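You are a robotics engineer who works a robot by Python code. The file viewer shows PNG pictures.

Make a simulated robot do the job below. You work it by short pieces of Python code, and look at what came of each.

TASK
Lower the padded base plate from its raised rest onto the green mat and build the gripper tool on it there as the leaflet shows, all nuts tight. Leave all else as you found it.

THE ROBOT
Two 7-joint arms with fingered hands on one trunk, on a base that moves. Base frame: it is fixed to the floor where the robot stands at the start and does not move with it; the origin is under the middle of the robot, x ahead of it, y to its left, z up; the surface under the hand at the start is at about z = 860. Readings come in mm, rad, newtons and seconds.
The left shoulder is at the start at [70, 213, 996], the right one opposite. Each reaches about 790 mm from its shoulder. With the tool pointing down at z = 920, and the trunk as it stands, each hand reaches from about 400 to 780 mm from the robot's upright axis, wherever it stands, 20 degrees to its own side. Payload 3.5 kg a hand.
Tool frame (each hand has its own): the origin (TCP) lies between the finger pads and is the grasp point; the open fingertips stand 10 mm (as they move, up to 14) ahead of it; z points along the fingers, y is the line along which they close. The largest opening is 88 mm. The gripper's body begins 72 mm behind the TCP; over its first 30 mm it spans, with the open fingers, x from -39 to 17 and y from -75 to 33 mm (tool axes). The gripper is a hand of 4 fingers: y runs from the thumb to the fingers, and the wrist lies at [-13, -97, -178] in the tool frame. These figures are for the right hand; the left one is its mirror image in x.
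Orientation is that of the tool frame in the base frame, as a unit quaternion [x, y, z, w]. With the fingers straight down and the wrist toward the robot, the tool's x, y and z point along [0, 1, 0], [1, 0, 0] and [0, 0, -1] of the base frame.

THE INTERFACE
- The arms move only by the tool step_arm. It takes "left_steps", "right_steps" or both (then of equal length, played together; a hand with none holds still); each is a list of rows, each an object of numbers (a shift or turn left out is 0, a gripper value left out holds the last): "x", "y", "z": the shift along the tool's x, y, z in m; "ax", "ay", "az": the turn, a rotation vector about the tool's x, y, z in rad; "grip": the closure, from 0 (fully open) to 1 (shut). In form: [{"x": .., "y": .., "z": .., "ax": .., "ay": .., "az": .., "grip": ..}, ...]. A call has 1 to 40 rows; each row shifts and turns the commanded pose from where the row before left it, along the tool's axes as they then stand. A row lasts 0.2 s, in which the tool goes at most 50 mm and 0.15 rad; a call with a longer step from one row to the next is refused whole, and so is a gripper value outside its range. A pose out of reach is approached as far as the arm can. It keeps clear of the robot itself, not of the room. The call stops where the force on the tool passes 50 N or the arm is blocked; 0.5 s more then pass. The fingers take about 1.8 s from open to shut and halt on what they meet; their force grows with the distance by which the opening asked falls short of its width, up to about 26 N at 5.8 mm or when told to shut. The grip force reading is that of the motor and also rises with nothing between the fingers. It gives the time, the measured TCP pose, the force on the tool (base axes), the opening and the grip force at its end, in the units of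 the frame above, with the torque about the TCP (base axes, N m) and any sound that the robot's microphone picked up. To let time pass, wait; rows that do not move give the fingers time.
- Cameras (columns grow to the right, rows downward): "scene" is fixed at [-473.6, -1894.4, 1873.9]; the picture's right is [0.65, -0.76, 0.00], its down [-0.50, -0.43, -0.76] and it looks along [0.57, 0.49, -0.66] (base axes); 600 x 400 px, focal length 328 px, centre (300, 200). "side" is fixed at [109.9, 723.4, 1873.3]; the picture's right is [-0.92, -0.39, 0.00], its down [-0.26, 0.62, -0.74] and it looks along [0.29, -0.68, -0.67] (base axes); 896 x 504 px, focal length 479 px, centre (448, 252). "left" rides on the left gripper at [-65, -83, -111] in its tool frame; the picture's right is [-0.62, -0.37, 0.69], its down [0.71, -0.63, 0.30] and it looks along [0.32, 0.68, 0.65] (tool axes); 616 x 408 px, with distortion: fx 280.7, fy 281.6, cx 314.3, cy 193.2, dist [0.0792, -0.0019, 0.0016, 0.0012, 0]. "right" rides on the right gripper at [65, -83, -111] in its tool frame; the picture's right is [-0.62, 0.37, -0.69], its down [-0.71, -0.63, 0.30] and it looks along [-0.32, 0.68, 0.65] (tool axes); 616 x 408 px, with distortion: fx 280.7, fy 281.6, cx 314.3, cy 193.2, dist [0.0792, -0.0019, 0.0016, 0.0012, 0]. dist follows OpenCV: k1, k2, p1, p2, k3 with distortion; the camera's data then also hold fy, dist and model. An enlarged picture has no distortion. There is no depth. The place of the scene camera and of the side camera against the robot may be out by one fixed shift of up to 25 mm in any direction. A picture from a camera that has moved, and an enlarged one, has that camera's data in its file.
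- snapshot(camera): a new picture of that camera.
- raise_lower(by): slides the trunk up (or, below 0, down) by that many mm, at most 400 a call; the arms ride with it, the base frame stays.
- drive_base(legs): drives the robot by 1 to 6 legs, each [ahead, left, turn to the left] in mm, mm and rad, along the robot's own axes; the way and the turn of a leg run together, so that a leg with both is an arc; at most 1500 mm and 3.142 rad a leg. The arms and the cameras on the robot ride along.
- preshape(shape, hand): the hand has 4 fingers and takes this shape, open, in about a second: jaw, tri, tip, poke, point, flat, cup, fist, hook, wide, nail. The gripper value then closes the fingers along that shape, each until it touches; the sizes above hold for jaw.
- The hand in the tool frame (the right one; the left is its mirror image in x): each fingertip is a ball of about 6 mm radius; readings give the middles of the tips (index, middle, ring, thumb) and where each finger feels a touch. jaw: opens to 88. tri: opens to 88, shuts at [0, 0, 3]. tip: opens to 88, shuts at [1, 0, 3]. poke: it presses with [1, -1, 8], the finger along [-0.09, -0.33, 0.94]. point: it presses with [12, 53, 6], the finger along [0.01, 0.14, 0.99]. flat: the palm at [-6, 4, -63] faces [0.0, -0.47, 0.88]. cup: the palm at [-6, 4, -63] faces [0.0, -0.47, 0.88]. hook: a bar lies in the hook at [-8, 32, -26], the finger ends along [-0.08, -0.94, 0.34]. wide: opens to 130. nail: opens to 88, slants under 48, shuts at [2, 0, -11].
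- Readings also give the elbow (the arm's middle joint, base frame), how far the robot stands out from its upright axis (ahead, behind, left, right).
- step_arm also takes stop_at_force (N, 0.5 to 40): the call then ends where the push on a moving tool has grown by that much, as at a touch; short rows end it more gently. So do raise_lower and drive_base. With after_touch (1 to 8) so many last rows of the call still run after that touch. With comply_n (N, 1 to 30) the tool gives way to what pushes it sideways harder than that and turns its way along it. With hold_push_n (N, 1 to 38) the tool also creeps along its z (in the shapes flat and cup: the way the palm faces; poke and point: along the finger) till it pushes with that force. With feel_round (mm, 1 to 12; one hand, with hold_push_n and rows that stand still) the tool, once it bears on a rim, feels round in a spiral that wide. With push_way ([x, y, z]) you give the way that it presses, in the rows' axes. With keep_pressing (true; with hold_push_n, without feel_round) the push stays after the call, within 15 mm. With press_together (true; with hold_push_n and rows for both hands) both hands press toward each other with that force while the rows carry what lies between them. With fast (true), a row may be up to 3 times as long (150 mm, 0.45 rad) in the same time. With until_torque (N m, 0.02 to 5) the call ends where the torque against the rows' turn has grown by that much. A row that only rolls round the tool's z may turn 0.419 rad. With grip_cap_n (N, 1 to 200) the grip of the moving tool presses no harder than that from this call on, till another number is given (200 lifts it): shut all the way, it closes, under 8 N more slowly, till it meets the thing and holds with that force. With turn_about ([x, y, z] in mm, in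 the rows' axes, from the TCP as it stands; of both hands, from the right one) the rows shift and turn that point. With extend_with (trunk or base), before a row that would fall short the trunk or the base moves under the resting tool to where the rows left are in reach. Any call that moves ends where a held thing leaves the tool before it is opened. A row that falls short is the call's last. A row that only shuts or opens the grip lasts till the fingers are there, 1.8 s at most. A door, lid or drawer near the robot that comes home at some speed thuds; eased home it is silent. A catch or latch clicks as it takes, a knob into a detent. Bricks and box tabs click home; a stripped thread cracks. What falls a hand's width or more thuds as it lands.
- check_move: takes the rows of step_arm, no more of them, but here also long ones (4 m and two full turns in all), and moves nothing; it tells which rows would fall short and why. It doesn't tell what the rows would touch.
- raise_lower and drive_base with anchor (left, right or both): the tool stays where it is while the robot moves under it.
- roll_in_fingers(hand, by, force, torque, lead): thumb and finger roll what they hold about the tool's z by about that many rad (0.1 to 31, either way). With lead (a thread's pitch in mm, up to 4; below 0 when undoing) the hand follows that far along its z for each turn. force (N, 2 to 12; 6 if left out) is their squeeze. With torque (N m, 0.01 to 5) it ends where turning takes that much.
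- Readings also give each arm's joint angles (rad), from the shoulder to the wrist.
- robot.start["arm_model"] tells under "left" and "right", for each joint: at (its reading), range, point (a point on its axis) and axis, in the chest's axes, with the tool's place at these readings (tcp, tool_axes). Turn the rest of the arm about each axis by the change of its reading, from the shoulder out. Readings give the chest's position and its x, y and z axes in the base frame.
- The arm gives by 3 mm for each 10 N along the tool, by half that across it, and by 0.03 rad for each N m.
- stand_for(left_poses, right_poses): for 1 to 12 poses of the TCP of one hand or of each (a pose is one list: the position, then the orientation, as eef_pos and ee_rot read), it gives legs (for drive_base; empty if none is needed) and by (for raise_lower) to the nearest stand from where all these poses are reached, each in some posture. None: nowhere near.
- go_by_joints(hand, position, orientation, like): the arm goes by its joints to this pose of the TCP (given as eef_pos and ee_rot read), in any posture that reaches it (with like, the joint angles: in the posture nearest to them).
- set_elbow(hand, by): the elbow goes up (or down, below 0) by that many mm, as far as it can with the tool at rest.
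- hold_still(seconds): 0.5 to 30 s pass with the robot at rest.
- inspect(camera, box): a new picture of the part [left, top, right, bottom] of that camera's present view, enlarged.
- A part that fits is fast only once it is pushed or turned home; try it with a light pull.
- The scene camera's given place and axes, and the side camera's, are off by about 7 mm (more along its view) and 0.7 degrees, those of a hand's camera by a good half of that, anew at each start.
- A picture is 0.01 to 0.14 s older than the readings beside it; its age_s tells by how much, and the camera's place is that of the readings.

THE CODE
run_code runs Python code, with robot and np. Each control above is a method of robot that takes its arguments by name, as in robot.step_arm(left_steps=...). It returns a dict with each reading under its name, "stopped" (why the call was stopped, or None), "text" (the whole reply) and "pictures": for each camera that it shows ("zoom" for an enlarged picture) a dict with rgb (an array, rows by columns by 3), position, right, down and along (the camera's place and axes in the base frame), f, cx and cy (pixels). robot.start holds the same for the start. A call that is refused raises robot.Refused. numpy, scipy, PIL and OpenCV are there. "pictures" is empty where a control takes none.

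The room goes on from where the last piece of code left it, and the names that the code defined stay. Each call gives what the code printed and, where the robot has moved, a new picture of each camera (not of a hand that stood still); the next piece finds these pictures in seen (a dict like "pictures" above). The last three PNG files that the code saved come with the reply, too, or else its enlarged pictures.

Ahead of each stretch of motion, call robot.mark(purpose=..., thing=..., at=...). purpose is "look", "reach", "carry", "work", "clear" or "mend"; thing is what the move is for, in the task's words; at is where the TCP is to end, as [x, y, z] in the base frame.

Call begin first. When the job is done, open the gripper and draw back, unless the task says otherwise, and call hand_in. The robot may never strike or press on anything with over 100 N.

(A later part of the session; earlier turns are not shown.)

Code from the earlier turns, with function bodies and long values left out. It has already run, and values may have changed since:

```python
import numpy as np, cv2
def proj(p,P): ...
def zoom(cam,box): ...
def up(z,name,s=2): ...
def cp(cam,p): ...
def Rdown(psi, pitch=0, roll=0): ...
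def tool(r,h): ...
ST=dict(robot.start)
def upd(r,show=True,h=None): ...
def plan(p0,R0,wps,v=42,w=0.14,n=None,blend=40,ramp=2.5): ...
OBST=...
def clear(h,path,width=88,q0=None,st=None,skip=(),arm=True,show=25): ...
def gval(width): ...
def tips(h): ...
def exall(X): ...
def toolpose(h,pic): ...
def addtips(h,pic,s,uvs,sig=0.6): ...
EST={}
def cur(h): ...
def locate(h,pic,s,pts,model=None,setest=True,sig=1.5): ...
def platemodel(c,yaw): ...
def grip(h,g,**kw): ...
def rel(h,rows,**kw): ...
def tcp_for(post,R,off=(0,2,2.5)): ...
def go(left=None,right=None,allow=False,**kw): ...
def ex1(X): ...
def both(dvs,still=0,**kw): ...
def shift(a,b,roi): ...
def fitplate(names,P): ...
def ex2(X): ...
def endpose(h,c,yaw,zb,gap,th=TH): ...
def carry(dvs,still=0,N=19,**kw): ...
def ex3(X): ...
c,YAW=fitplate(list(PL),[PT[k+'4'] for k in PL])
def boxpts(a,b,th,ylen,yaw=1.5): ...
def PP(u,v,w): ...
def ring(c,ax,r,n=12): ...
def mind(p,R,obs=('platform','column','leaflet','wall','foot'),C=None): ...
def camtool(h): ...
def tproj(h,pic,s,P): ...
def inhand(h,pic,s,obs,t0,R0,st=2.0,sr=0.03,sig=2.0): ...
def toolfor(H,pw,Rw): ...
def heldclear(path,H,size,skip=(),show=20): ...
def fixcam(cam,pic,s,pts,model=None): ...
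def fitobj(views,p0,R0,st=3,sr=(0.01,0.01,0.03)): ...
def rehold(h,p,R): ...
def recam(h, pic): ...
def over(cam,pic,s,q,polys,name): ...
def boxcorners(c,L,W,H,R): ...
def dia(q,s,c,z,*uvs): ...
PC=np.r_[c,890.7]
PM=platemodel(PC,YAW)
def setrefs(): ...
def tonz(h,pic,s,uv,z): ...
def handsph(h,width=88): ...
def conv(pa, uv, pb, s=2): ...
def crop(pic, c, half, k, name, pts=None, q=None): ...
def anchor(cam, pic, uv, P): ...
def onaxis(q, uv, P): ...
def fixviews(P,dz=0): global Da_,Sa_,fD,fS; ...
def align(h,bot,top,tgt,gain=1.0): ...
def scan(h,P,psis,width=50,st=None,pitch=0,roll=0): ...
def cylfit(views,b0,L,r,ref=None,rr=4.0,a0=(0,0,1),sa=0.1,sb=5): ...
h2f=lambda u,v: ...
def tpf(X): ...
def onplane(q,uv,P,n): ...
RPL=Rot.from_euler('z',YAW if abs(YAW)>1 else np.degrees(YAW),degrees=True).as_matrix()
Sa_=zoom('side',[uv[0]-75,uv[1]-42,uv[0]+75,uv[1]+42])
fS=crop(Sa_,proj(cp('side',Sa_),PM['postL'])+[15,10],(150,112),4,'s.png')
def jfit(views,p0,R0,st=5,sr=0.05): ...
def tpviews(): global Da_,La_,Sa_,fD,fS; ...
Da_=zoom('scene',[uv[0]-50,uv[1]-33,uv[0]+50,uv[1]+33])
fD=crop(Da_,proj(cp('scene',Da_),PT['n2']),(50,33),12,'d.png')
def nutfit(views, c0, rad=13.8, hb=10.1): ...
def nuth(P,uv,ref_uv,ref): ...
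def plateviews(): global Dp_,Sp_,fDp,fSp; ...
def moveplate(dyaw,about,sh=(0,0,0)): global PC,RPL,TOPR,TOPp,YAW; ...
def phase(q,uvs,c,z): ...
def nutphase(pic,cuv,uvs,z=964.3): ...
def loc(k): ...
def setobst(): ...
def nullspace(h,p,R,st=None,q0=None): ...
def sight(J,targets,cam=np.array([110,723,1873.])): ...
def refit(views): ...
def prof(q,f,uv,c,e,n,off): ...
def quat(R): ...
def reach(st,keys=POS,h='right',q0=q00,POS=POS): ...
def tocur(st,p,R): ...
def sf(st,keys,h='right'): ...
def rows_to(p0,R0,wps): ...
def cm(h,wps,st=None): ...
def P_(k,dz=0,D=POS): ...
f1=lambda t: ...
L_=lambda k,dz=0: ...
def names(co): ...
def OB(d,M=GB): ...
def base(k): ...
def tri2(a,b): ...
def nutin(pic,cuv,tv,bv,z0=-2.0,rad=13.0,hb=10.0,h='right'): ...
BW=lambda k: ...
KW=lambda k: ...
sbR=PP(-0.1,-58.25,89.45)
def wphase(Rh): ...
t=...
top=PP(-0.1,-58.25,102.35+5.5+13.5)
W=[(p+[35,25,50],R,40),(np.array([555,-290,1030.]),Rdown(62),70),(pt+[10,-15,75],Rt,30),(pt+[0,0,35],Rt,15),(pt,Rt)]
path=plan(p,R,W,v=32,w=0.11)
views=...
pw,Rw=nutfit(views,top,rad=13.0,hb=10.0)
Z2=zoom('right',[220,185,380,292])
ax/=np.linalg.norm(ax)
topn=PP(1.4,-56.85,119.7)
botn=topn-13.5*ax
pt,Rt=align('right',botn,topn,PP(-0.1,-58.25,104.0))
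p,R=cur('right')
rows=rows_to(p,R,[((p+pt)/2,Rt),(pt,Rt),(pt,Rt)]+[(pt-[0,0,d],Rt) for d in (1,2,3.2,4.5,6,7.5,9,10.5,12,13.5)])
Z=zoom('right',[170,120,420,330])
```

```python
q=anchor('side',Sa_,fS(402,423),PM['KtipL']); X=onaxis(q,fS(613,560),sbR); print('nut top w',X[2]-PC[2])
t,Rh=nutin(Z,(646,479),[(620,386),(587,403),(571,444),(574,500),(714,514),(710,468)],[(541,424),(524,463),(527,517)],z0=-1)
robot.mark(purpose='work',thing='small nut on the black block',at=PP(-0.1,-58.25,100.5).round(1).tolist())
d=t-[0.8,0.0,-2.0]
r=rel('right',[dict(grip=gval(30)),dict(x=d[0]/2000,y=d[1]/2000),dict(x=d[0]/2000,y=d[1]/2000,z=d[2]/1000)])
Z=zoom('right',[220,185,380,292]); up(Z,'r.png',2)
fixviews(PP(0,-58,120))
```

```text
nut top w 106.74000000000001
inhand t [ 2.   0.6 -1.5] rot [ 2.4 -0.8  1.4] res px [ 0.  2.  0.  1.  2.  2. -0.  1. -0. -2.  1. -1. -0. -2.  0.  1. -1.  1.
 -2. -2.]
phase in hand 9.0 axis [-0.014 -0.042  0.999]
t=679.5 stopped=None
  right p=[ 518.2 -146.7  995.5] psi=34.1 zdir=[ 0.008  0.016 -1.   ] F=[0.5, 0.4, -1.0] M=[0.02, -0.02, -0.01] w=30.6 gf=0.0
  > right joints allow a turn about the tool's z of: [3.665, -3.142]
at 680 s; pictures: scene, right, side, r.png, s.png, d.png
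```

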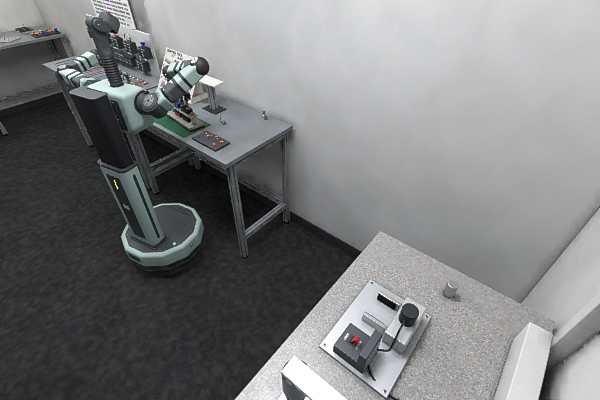

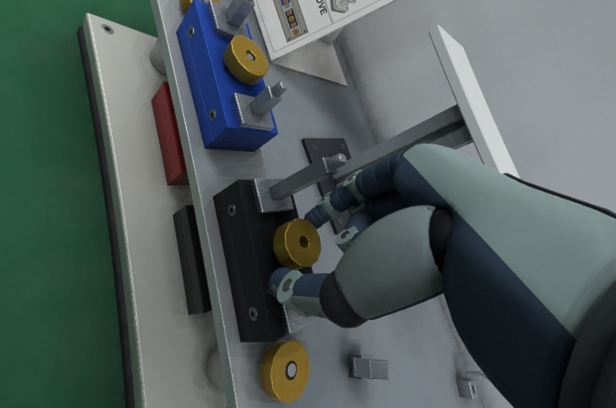

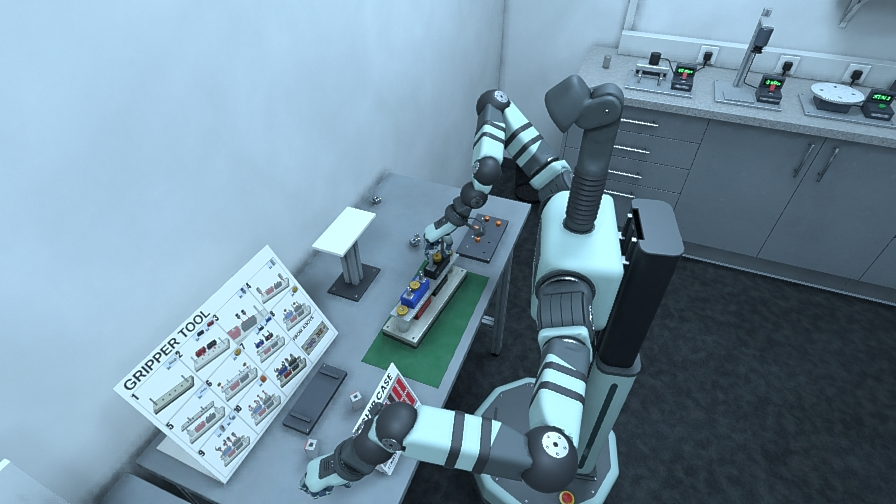

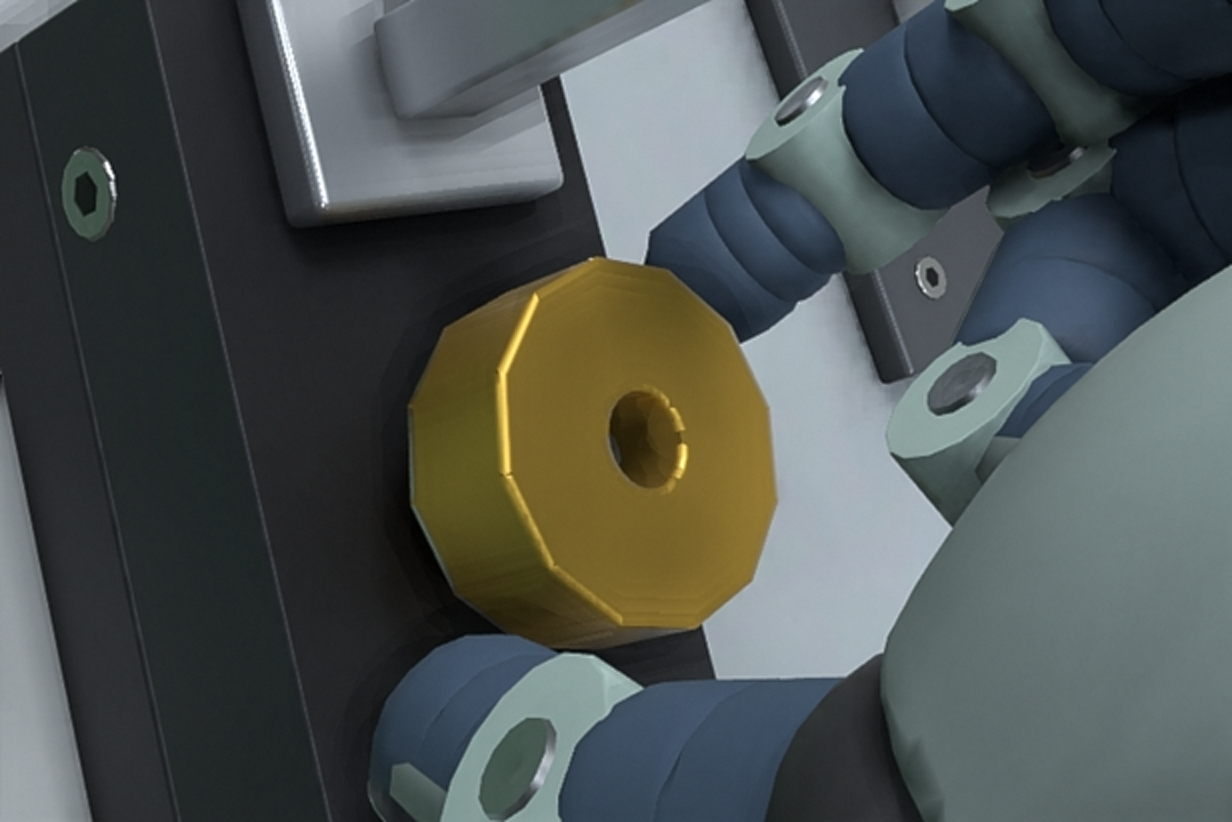

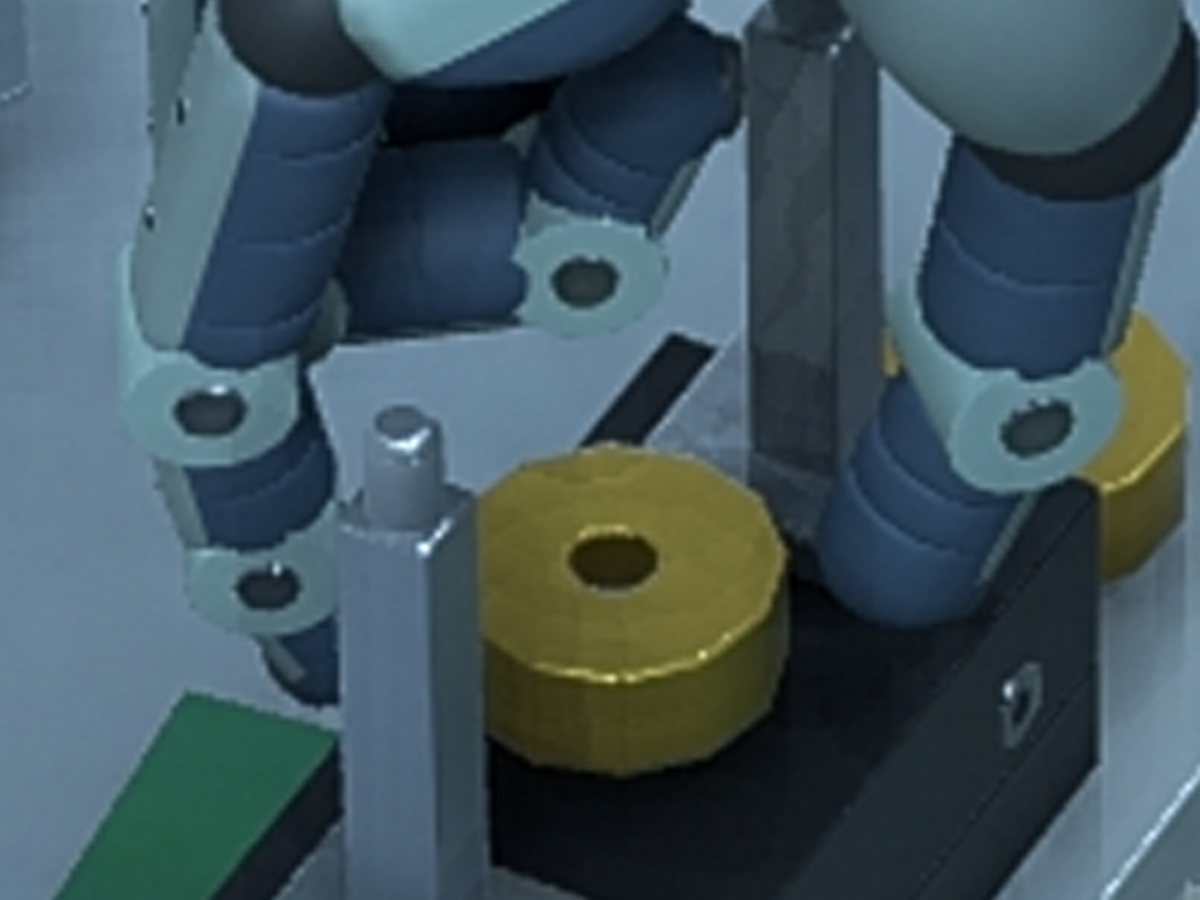

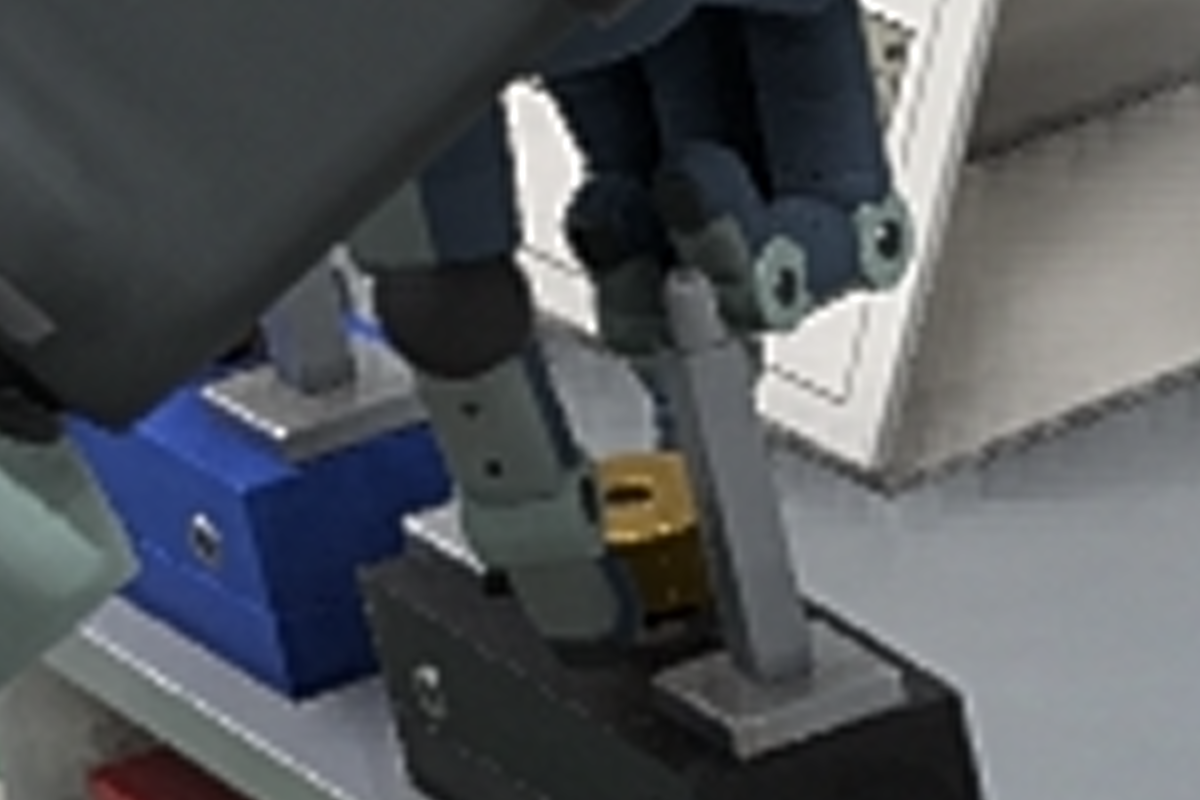

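```python
r=rel('right',[dict(x=0.0007,y=0.0010,z=0.0004)])
r=upd(robot.roll_in_fingers(hand='right',by=31,force=10,torque=0.07,lead=1.1),True,'right'); EST.pop('right',None); print(ST['right_fingertips'])
Z=zoom('right',[220,185,380,292]); up(Z,'r.png',2)
fixviews(PP(0,-58,120))
```

```text
t=680.1 stopped=None
  right p=[ 520.2 -143.4  994.8] psi=34.1 zdir=[ 0.008  0.016 -1.   ] F=[-0.2, -0.5, 0.9] M=[0.02, 0.01, 0.03] w=31.1 gf=0.1
  > right joints allow a turn about the tool's z of: [3.665, -3.142]
t=718.4 stopped=the twist at the wrist rose to the torque asked for
  right p=[ 519.6 -144.5  992.2] psi=34.1 zdir=[ 0.009  0.013 -1.   ] F=[1.3, -0.1, -0.6] M=[0.04, -0.01, 0.02] w=27.9 gf=0.1
  > left_mean force: [-0.05, 0.05, -0.14]
  > right_mean force: [0.61, 0.26, 0.02]
  > fingers rolled: 11.694
  > strokes: 18
  > stopped: the twist at the wrist rose to the torque asked for
[[-0.1, 19.0, 4.1], [-7.3, -2.0, -42.3], [-20.9, -6.0, -50.0], [2.4, -21.6, 2.0]]
at 718 s; pictures: scene, right, side, r.png, s.png, d.png
```

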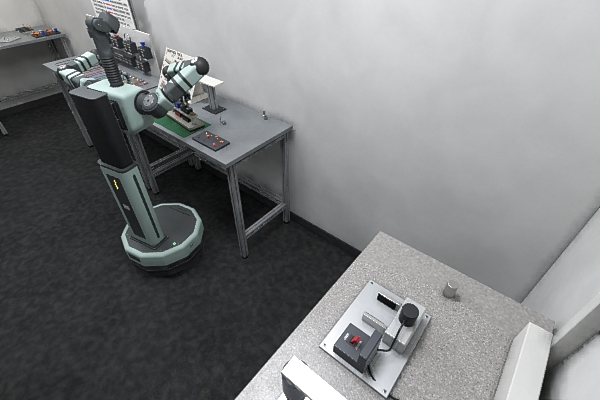

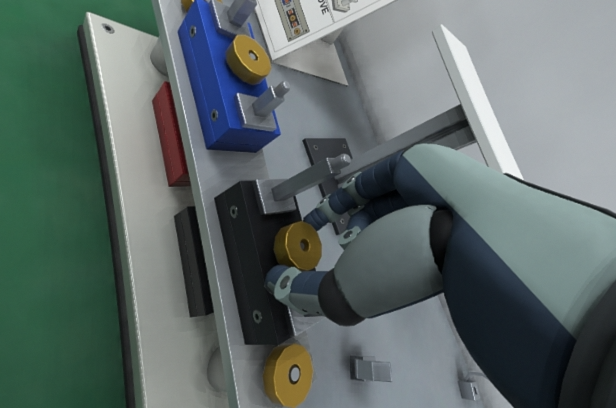

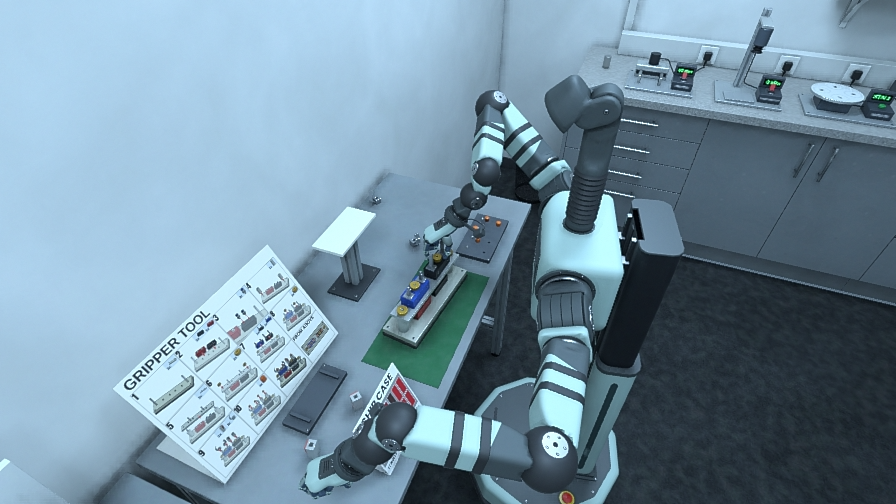

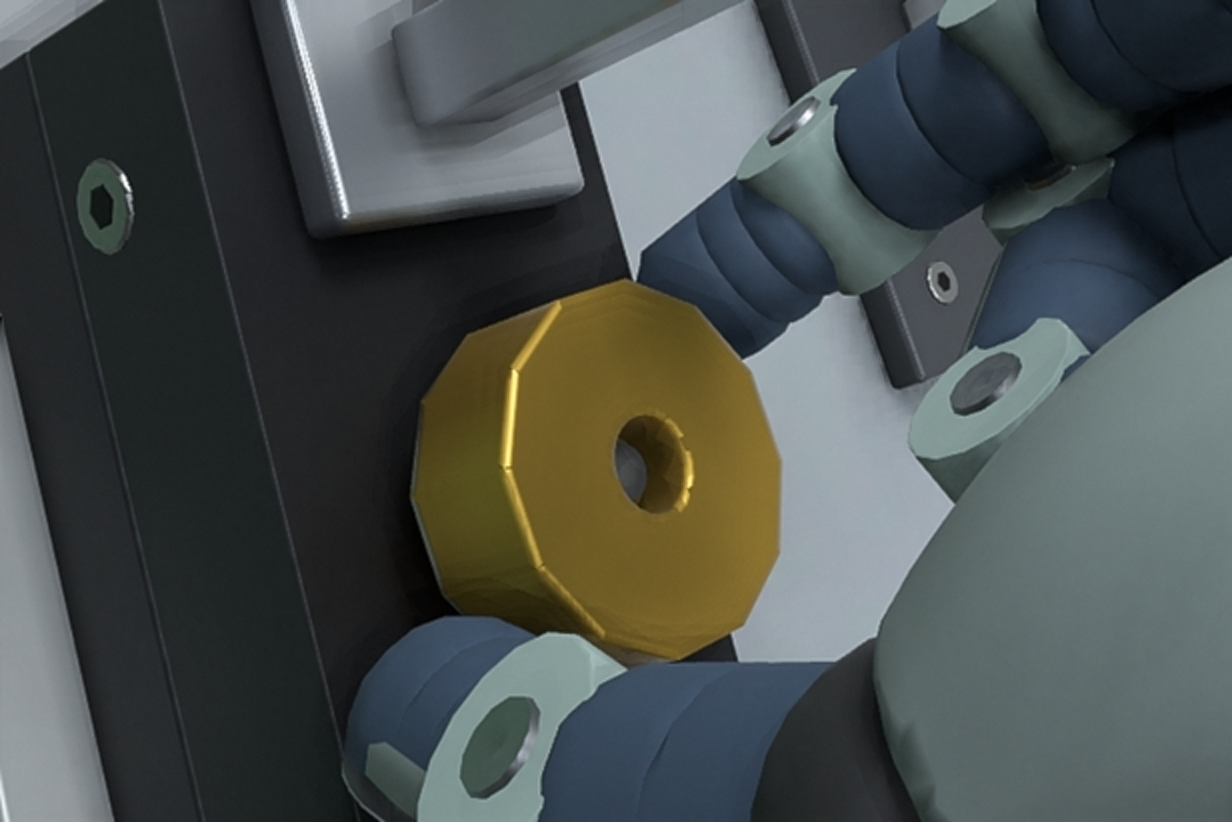

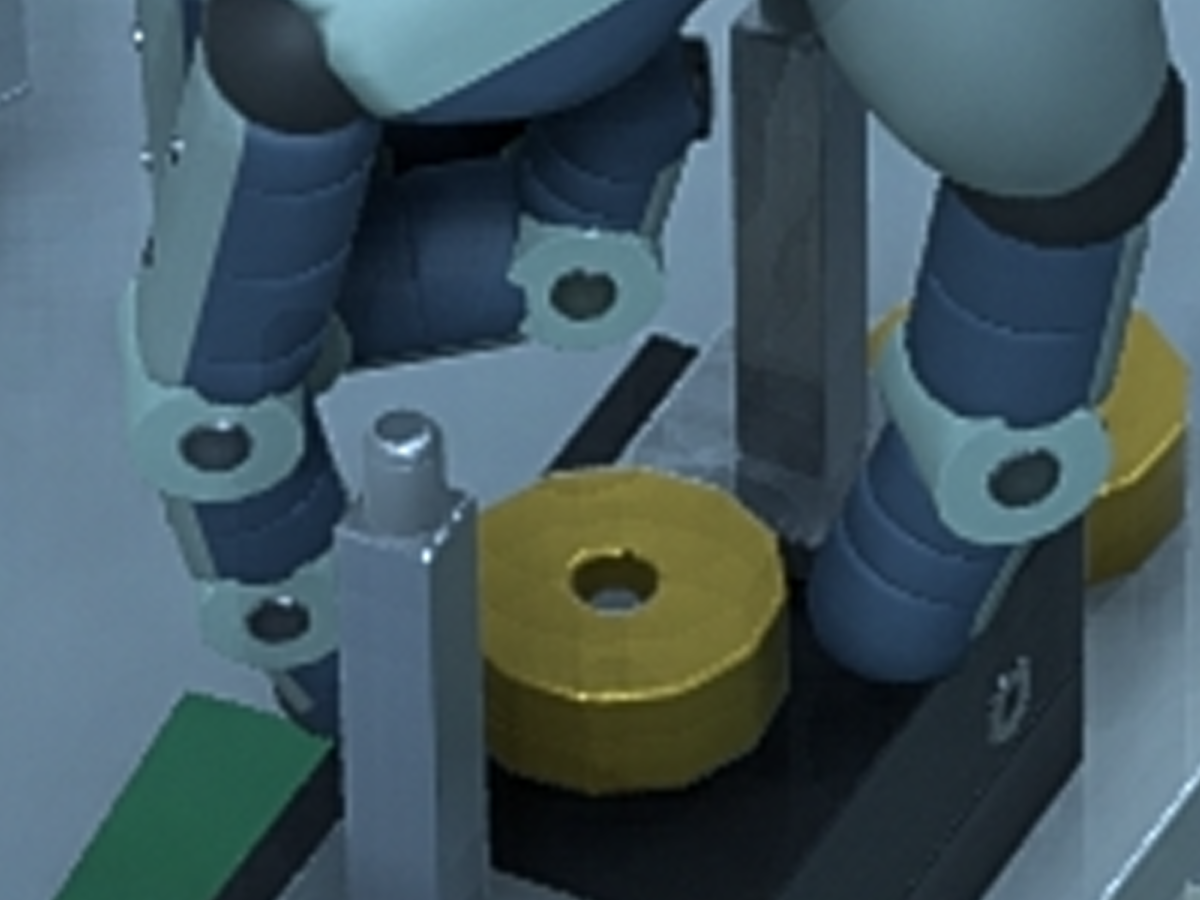

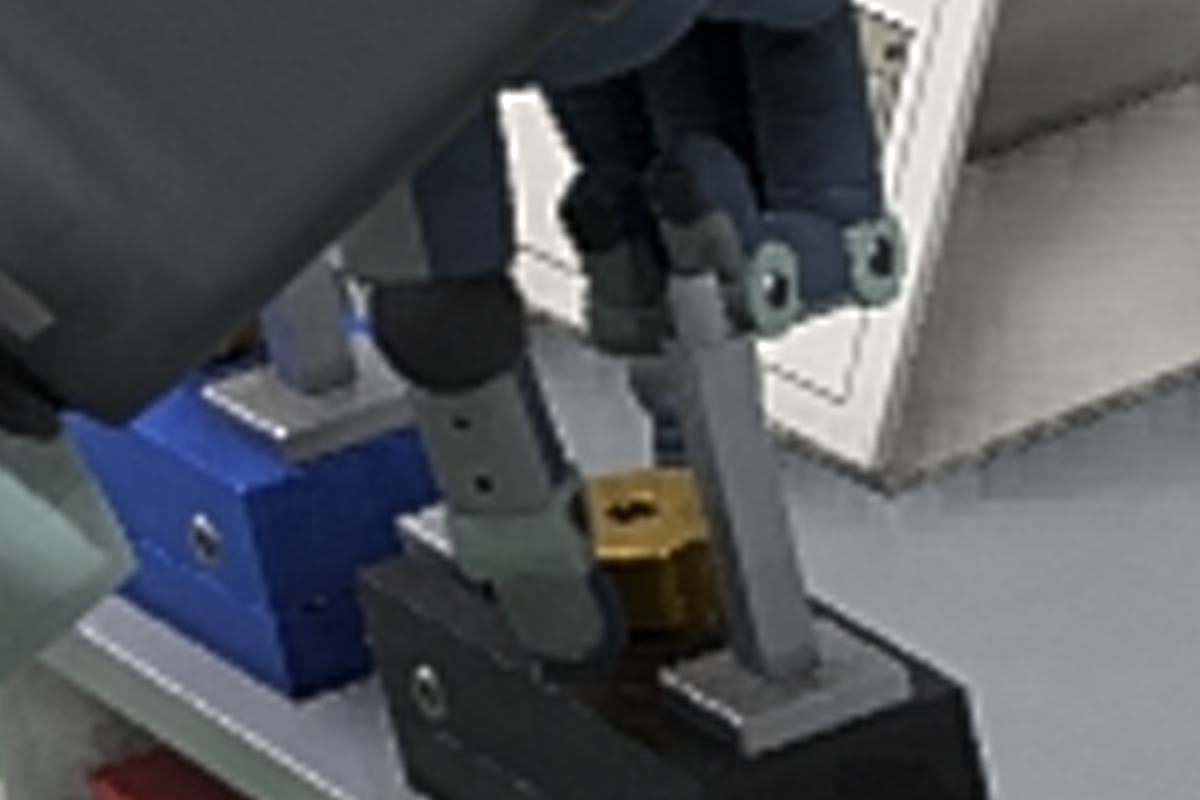

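```python
Z=zoom('right',[190,160,410,310]); up(Z,'z.png',2)
fixviews(PP(-0.1,-58.25,104))
print(tool(ST,'right')[0], ST['right_fingertips'], ST.get('right_gripper_width'), EST.get('right'))
print([k for k in ST.keys()])
print(Z['rgb'].shape)
```

```text
[ 519.6 -144.5  992.2] [[-0.1, 19.0, 4.1], [-7.3, -2.0, -42.3], [-20.9, -6.0, -50.0], [2.4, -21.6, 2.0]] None None
['stopped', 'text', 'time', 'left_eef_pos', 'left_ee_rot', 'left_ft_force', 'left_moment', 'left_grip_width', 'left_gripper_force', 'left_shape', 'left_fingertips', 'left_joint angles', 'left_elbow', 'right_eef_pos', 'right_ee_rot', 'right_ft_force', 'right_moment', 'right_grip_width', 'right_gripper_force', 'right_shape', 'right_fingertips', 'right_joint angles', 'right_elbow', 'trunk travel left (down, up)', 'robot x, y, heading', 'stands out', 'chest position', 'chest axes', 'pictures', 'arm_model', "left joints allow a turn about the tool's z of", "right joints allow a turn about the tool's z of", 'right hand out of reach, approached as far as the arm can', 'left_mean force', 'left_touch', 'right_mean force', 'right_touch', 'stopped in row 3 (right hand)', 'heard', 'stopped in row 8 (right hand)', 'stopped in row 5 (right hand)', 'stopped in row 11 (right hand)', 'stopped in row 4 (right hand)', 'fingers rolled', 'strokes', 'left hand out of reach, approached as far as the arm can', 'stopped in row 7 (right hand)', 'stopped in row 14 (right hand)', 'stopped in row 19 (right hand)', 'stopped in row 12 (right hand)']
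(411, 616, 3)
at 718 s; pictures: z.png, s.png, d.png
```

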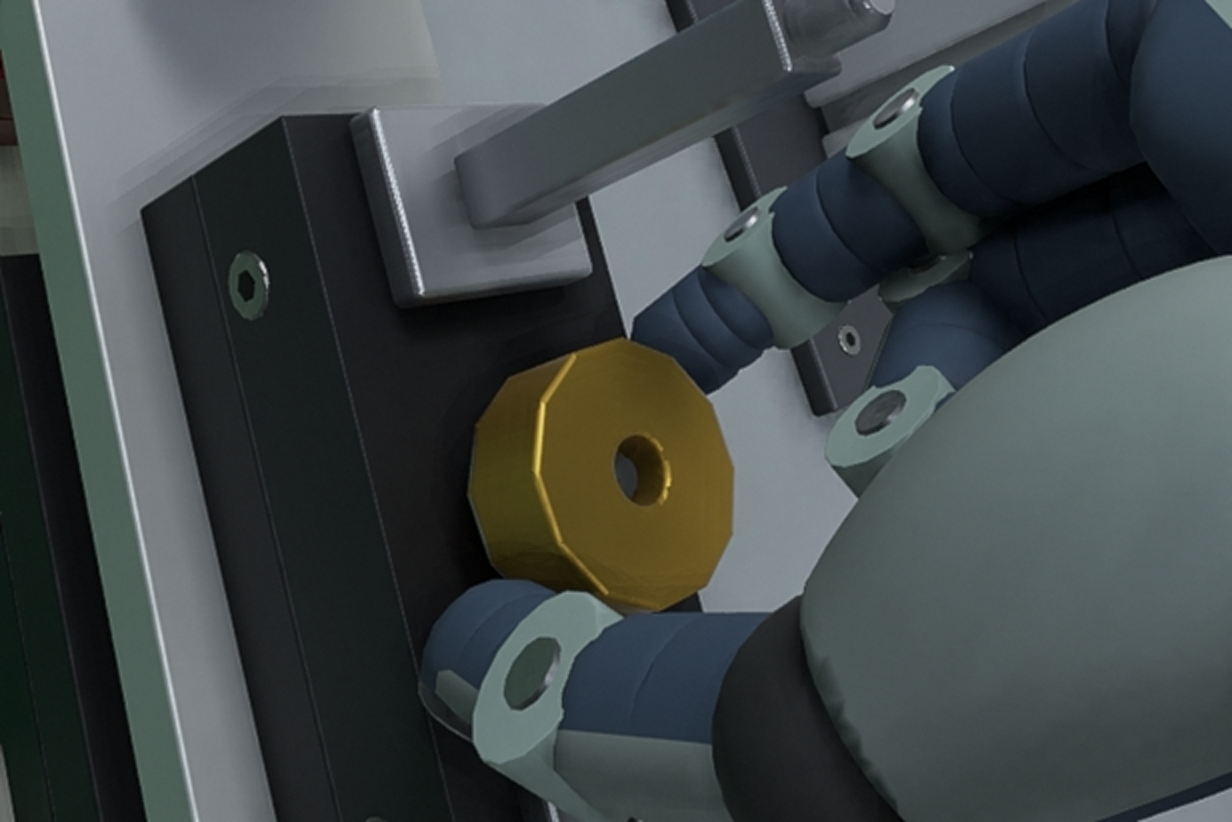

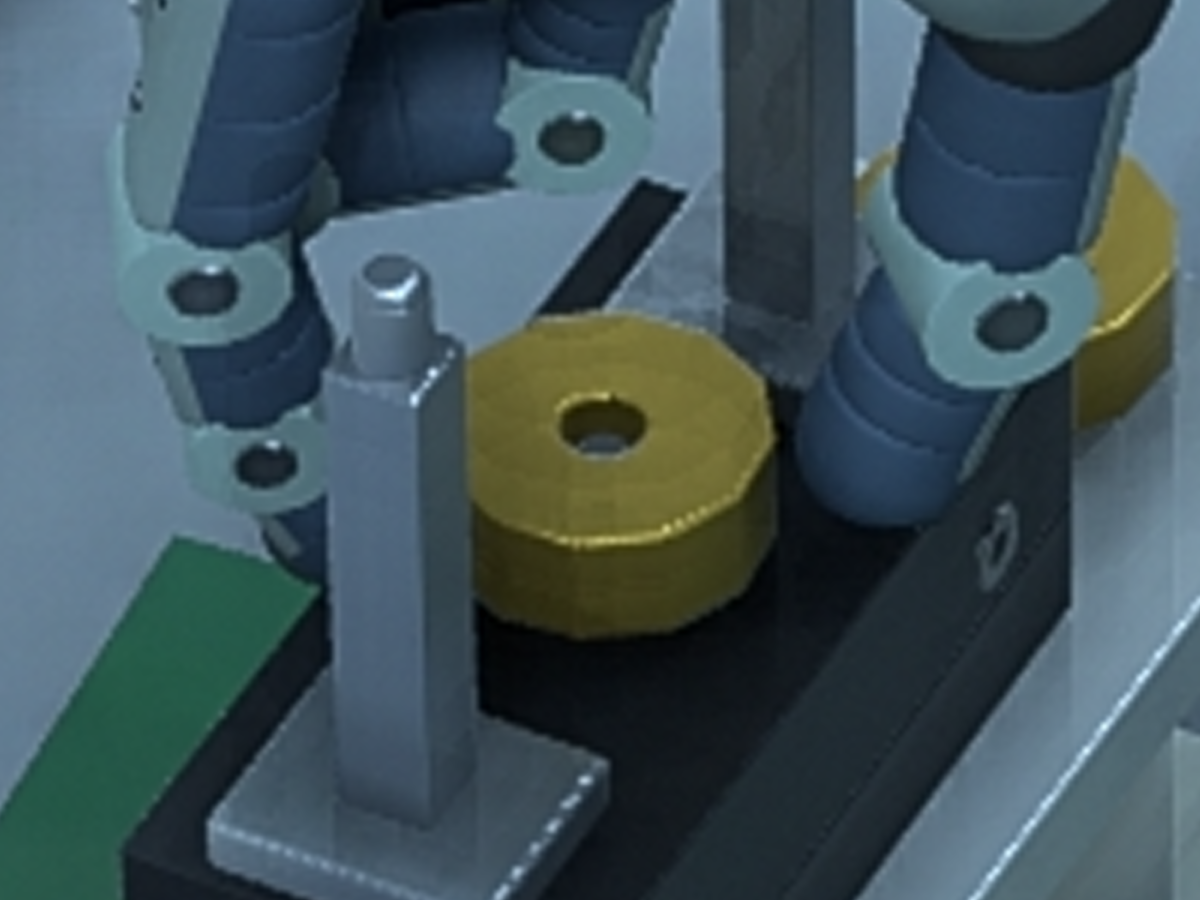

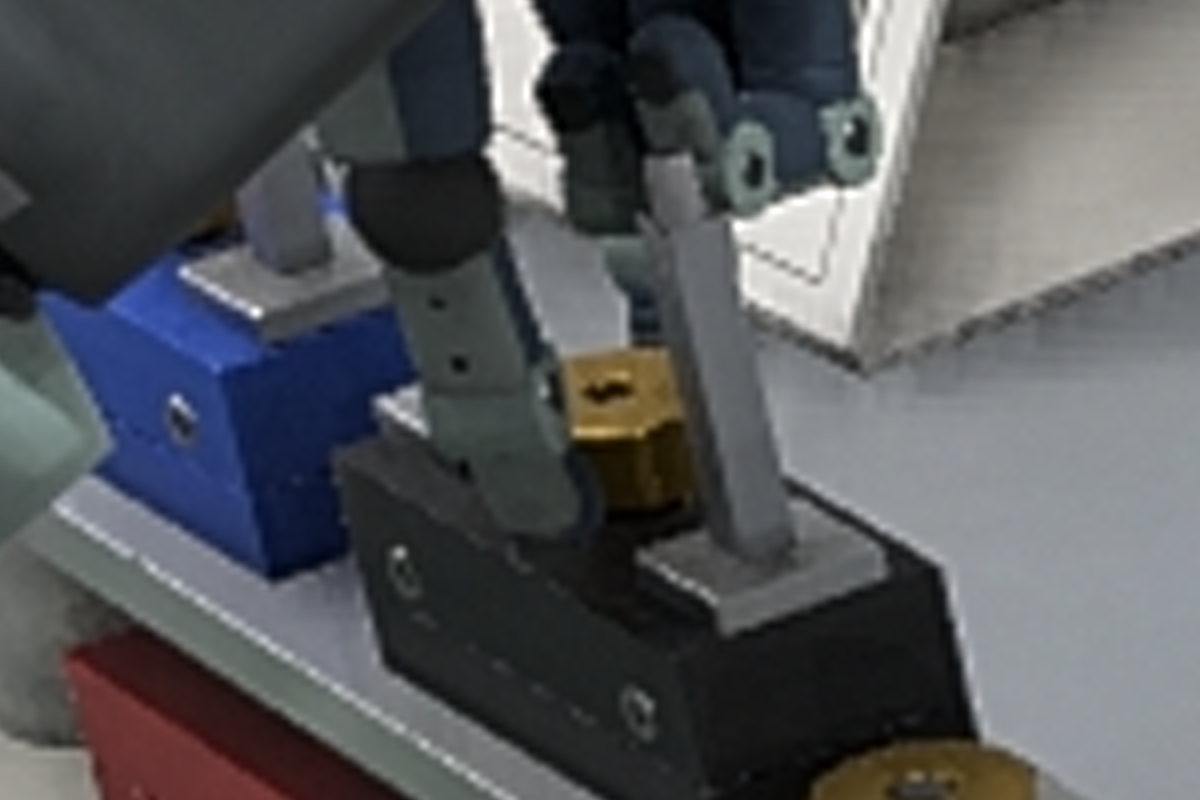

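```python
t,Rh=nutin(Z,(642,469),[(544,404),(578,353),(626,338),(734,468),(733,533),(703,592),(605,594),(560,545),(538,475)],[(472,427),(469,495),(492,563),(507,377)])
p,R=tool(ST,'right'); print(t, p+R@t, RPL.T@(p+R@t-PC), wphase(Rh))
print(ST['text'])
print(R.round(3))
```

```text
inhand t [ 0.1 -0.1 -1.4] rot [1.1 0.8 0.3] res px [-1.  2. -0. -2. -2.  0. -2.  0. -0.  1. -1.  2.  3. -5.  2.  4.  1.  2.
 -1. -1.  4. -2. -1. -1. -2.  1.  2. -0.]
phase in hand 18.0 axis [ 0.013 -0.019  1.   ]
[ 0.07044146 -0.13400751 -1.35266043] [ 519.43703138 -144.53479155  993.55086677] [  1.76077729 -61.08843491 102.85086677] 16.1
time: 718.4
left_eef_pos: [453.0, 468.0, 974.3]
left_ee_rot: [0.511, 0.859, -0.001, 0.001]
left_ft_force: [-0.1, 0.5, 1.0]
left_mean force: [-0.05, 0.05, -0.14]
left_moment: [-0.01, 0.0, -0.01]
left_grip_width: 41.7
left_gripper_force: 0.1
left_shape: tri
left_fingertips: [[-6.7, 26.9, 5.3], [6.7, 26.4, 3.0], [20.7, -6.5, -46.3], [0.5, -27.5, 3.3]]
left_joint angles: [2.824, 1.492, 0.494, 1.641, 1.131, 0.138, -1.234]
left_elbow: [109.8, 363.8, 1173.5]
right_eef_pos: [519.6, -144.5, 992.2]
right_ee_rot: [0.468, 0.883, 0.008, 0.001]
right_ft_force: [1.3, -0.1, -0.6]
right_mean force: [0.61, 0.26, 0.02]
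right_moment: [0.04, -0.01, 0.02]
right_grip_width: 27.9
right_gripper_force: 0.1
right_shape: tip
right_fingertips: [[-0.1, 19.0, 4.1], [-7.3, -2.0, -42.3], [-20.9, -6.0, -50.0], [2.4, -21.6, 2.0]]
right_joint angles: [2.236, 0.609, 1.293, 2.503, 1.171, 0.25, -0.03]
right_elbow: [480.1, -439.9, 1299.6]
trunk travel left (down, up): [-709.0, 131.0]
robot x, y, heading: [123.3, -154.8, 0.24]
stands out: [521.0, 265.0, 570.0, 424.0]
chest position: [126.9, -151.6, 1145.4]
chest axes: [[0.9717, 0.2362, -0.0023], [-0.2362, 0.9717, -0.0016], [0.0019, 0.0021, 1.0]]
fingers rolled: 11.694
strokes: 18
stopped: the twist at the wrist rose to the torque asked for
[[-0.561  0.827  0.009]
 [ 0.828  0.561  0.013]
 [ 0.006  0.015 -1.   ]]
at 718 s; pictures: none, as the robot has not moved
```

```python
robot.mark(purpose='work',thing='small nut on the black gripper block',at=[519.6,-144.5,991])
rel('right',[dict(x=-0.0004,y=0.0005,z=-0.0012,az=0.075)])
print(ST['right_eef_pos'],ST['right_ft_force'],ST['right_moment'])
r=upd(robot.roll_in_fingers(hand='right',by=31,force=10,torque=0.07,lead=1.1),True,'right'); EST.pop('right',None)
print(r['text'][-300:])
Z=zoom('right',[190,160,410,310]); up(Z,'z.png',2)
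fixviews(PP(-0.1,-58.25,104))
```

```text
t=719.1 stopped=None
  right p=[ 520.6 -142.8  995.3] psi=30.2 zdir=[ 0.01   0.013 -1.   ] F=[0.7, 0.4, -0.2] M=[0.01, 0.02, -0.01] w=28.7 gf=0.2
  > right joints allow a turn about the tool's z of: [3.665, -3.142]
[520.6, -142.8, 995.3] [0.7, 0.4, -0.2] [0.01, 0.02, -0.01]
t=749.6 stopped=the twist at the wrist rose to the torque asked for
  right p=[ 520.7 -144.5  994.2] psi=30.2 zdir=[ 0.01   0.013 -1.   ] F=[0.4, -0.6, -0.1] M=[0.01, -0.01, 0.03] w=29.8 gf=0.1
  > left_mean force: [-0.01, -0.07, -0.07]
  > right_mean force: [0.66, -0.72, -0.04]
  > fingers rolled: 9.495
  > strokes: 14
  > stopped: the twist at the wrist rose to the torque asked for
, y, heading: [123.3, -154.8, 0.24]
stands out: [521.0, 265.0, 569.0, 412.0]
chest position: [127.4, -152.3, 1145.5]
chest axes: [[0.9717, 0.2363, -0.0024], [-0.2363, 0.9717, -0.0014], [0.002, 0.002, 1.0]]
fingers rolled: 9.495
strokes: 14
stopped: the twist at the wrist rose to the torque asked for
at 750 s; pictures: scene, right, side, z.png, s.png, d.png
```

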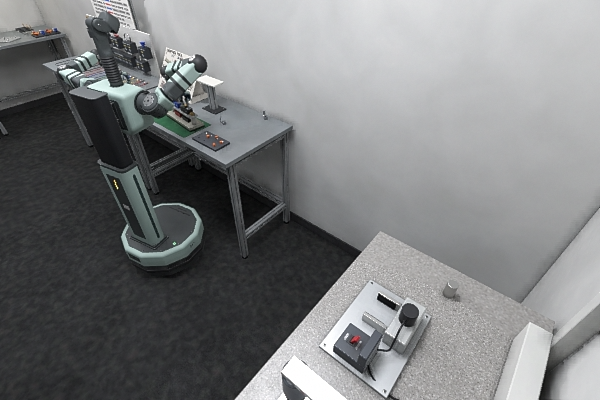

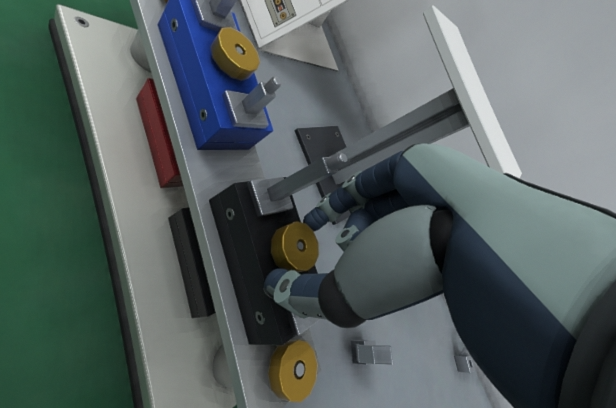

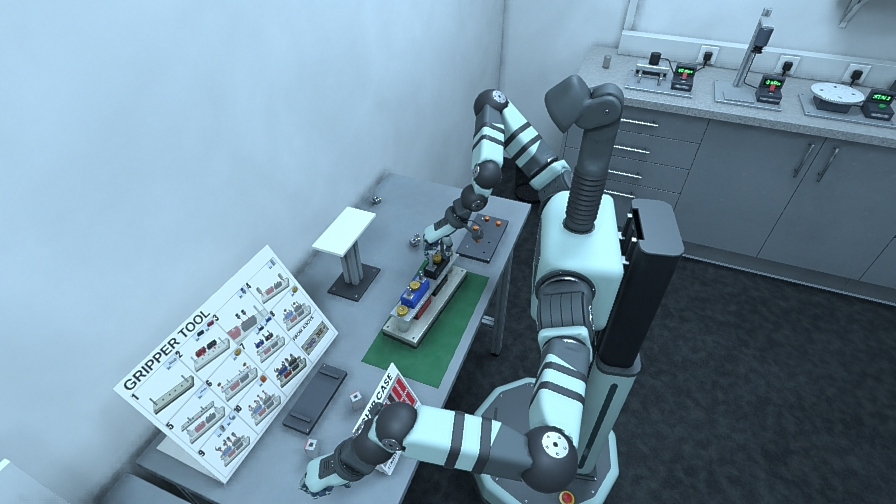

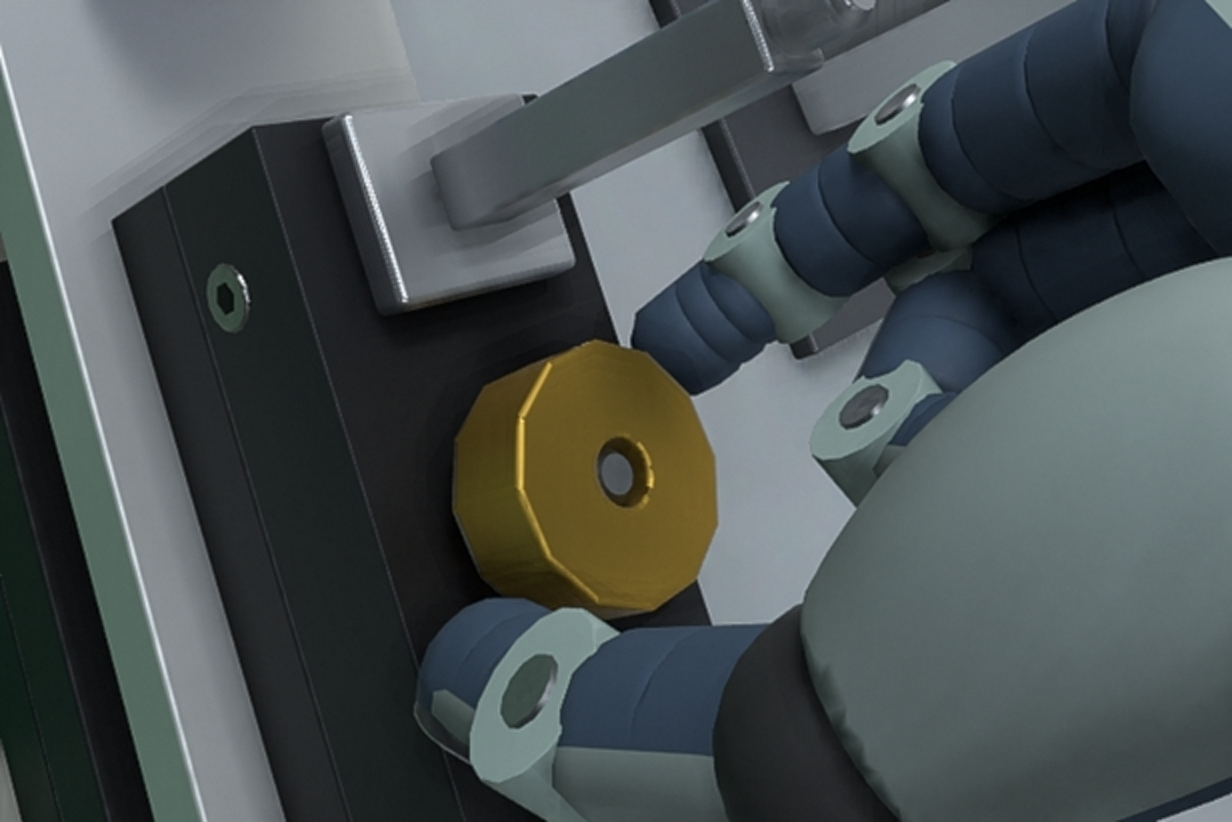

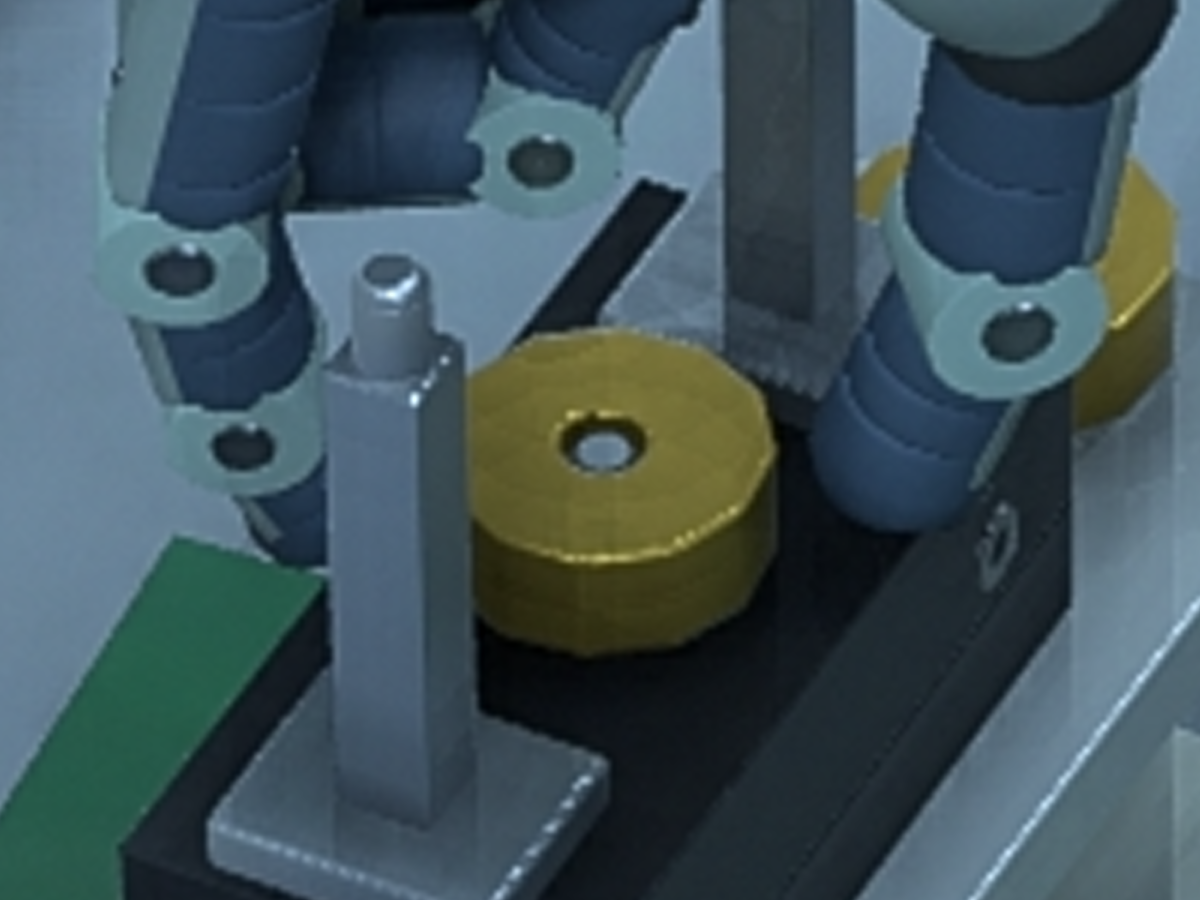

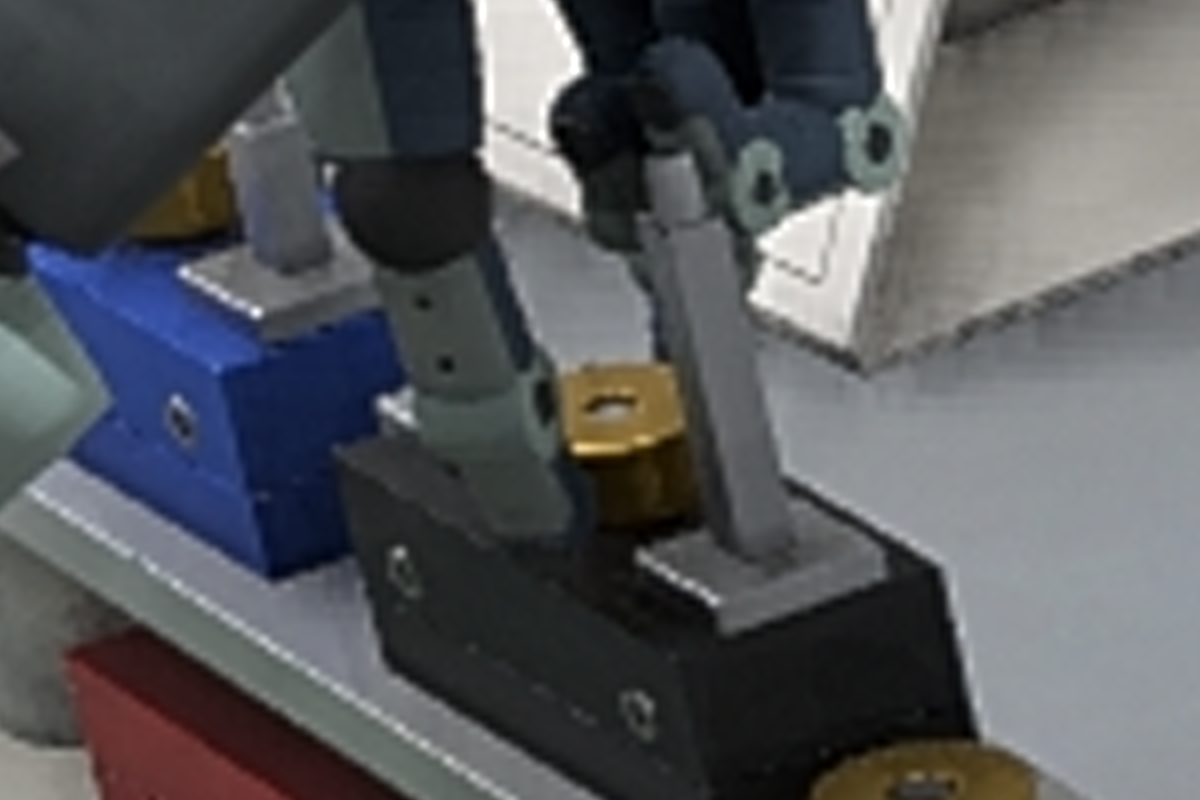

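```python
Z2=zoom('right',[190,15,300,90]); up(Z2,'z2.png',2)
P=PP(-0.1,57.75,103)
uv=proj(cp('side',seen['side']),P); Sb=zoom('side',[uv[0]-75,uv[1]-42,uv[0]+75,uv[1]+42])
fSb=crop(Sb,proj(cp('side',Sb),P),(100,75),6,'s2.png')
t,Rh=nutin(Z,(625,471),[(523,416),(550,361),(596,340),(714,452),(717,525),(697,582),(653,610),(596,603),(550,563),(522,487)],[(455,436),(453,510),(480,577),(484,384)],z0=0.5)
print(wphase(Rh))
```

```text
inhand t [ 1.1 -0.8 -0.2] rot [ 1.   0.9 -0. ] res px [-1.  1. -1. -0.  1. -0.  1. -1.  1.  4.  0. -2. -2. -3. -0.  0.  3.  1.
 -0. -3. -1.  3. -0.  2. -0. -1. -0. -1.  0.  0.]
phase in hand 12.0 axis [ 0.016 -0.017  1.   ]
18.2
at 750 s; pictures: z2.png, s2.png
```

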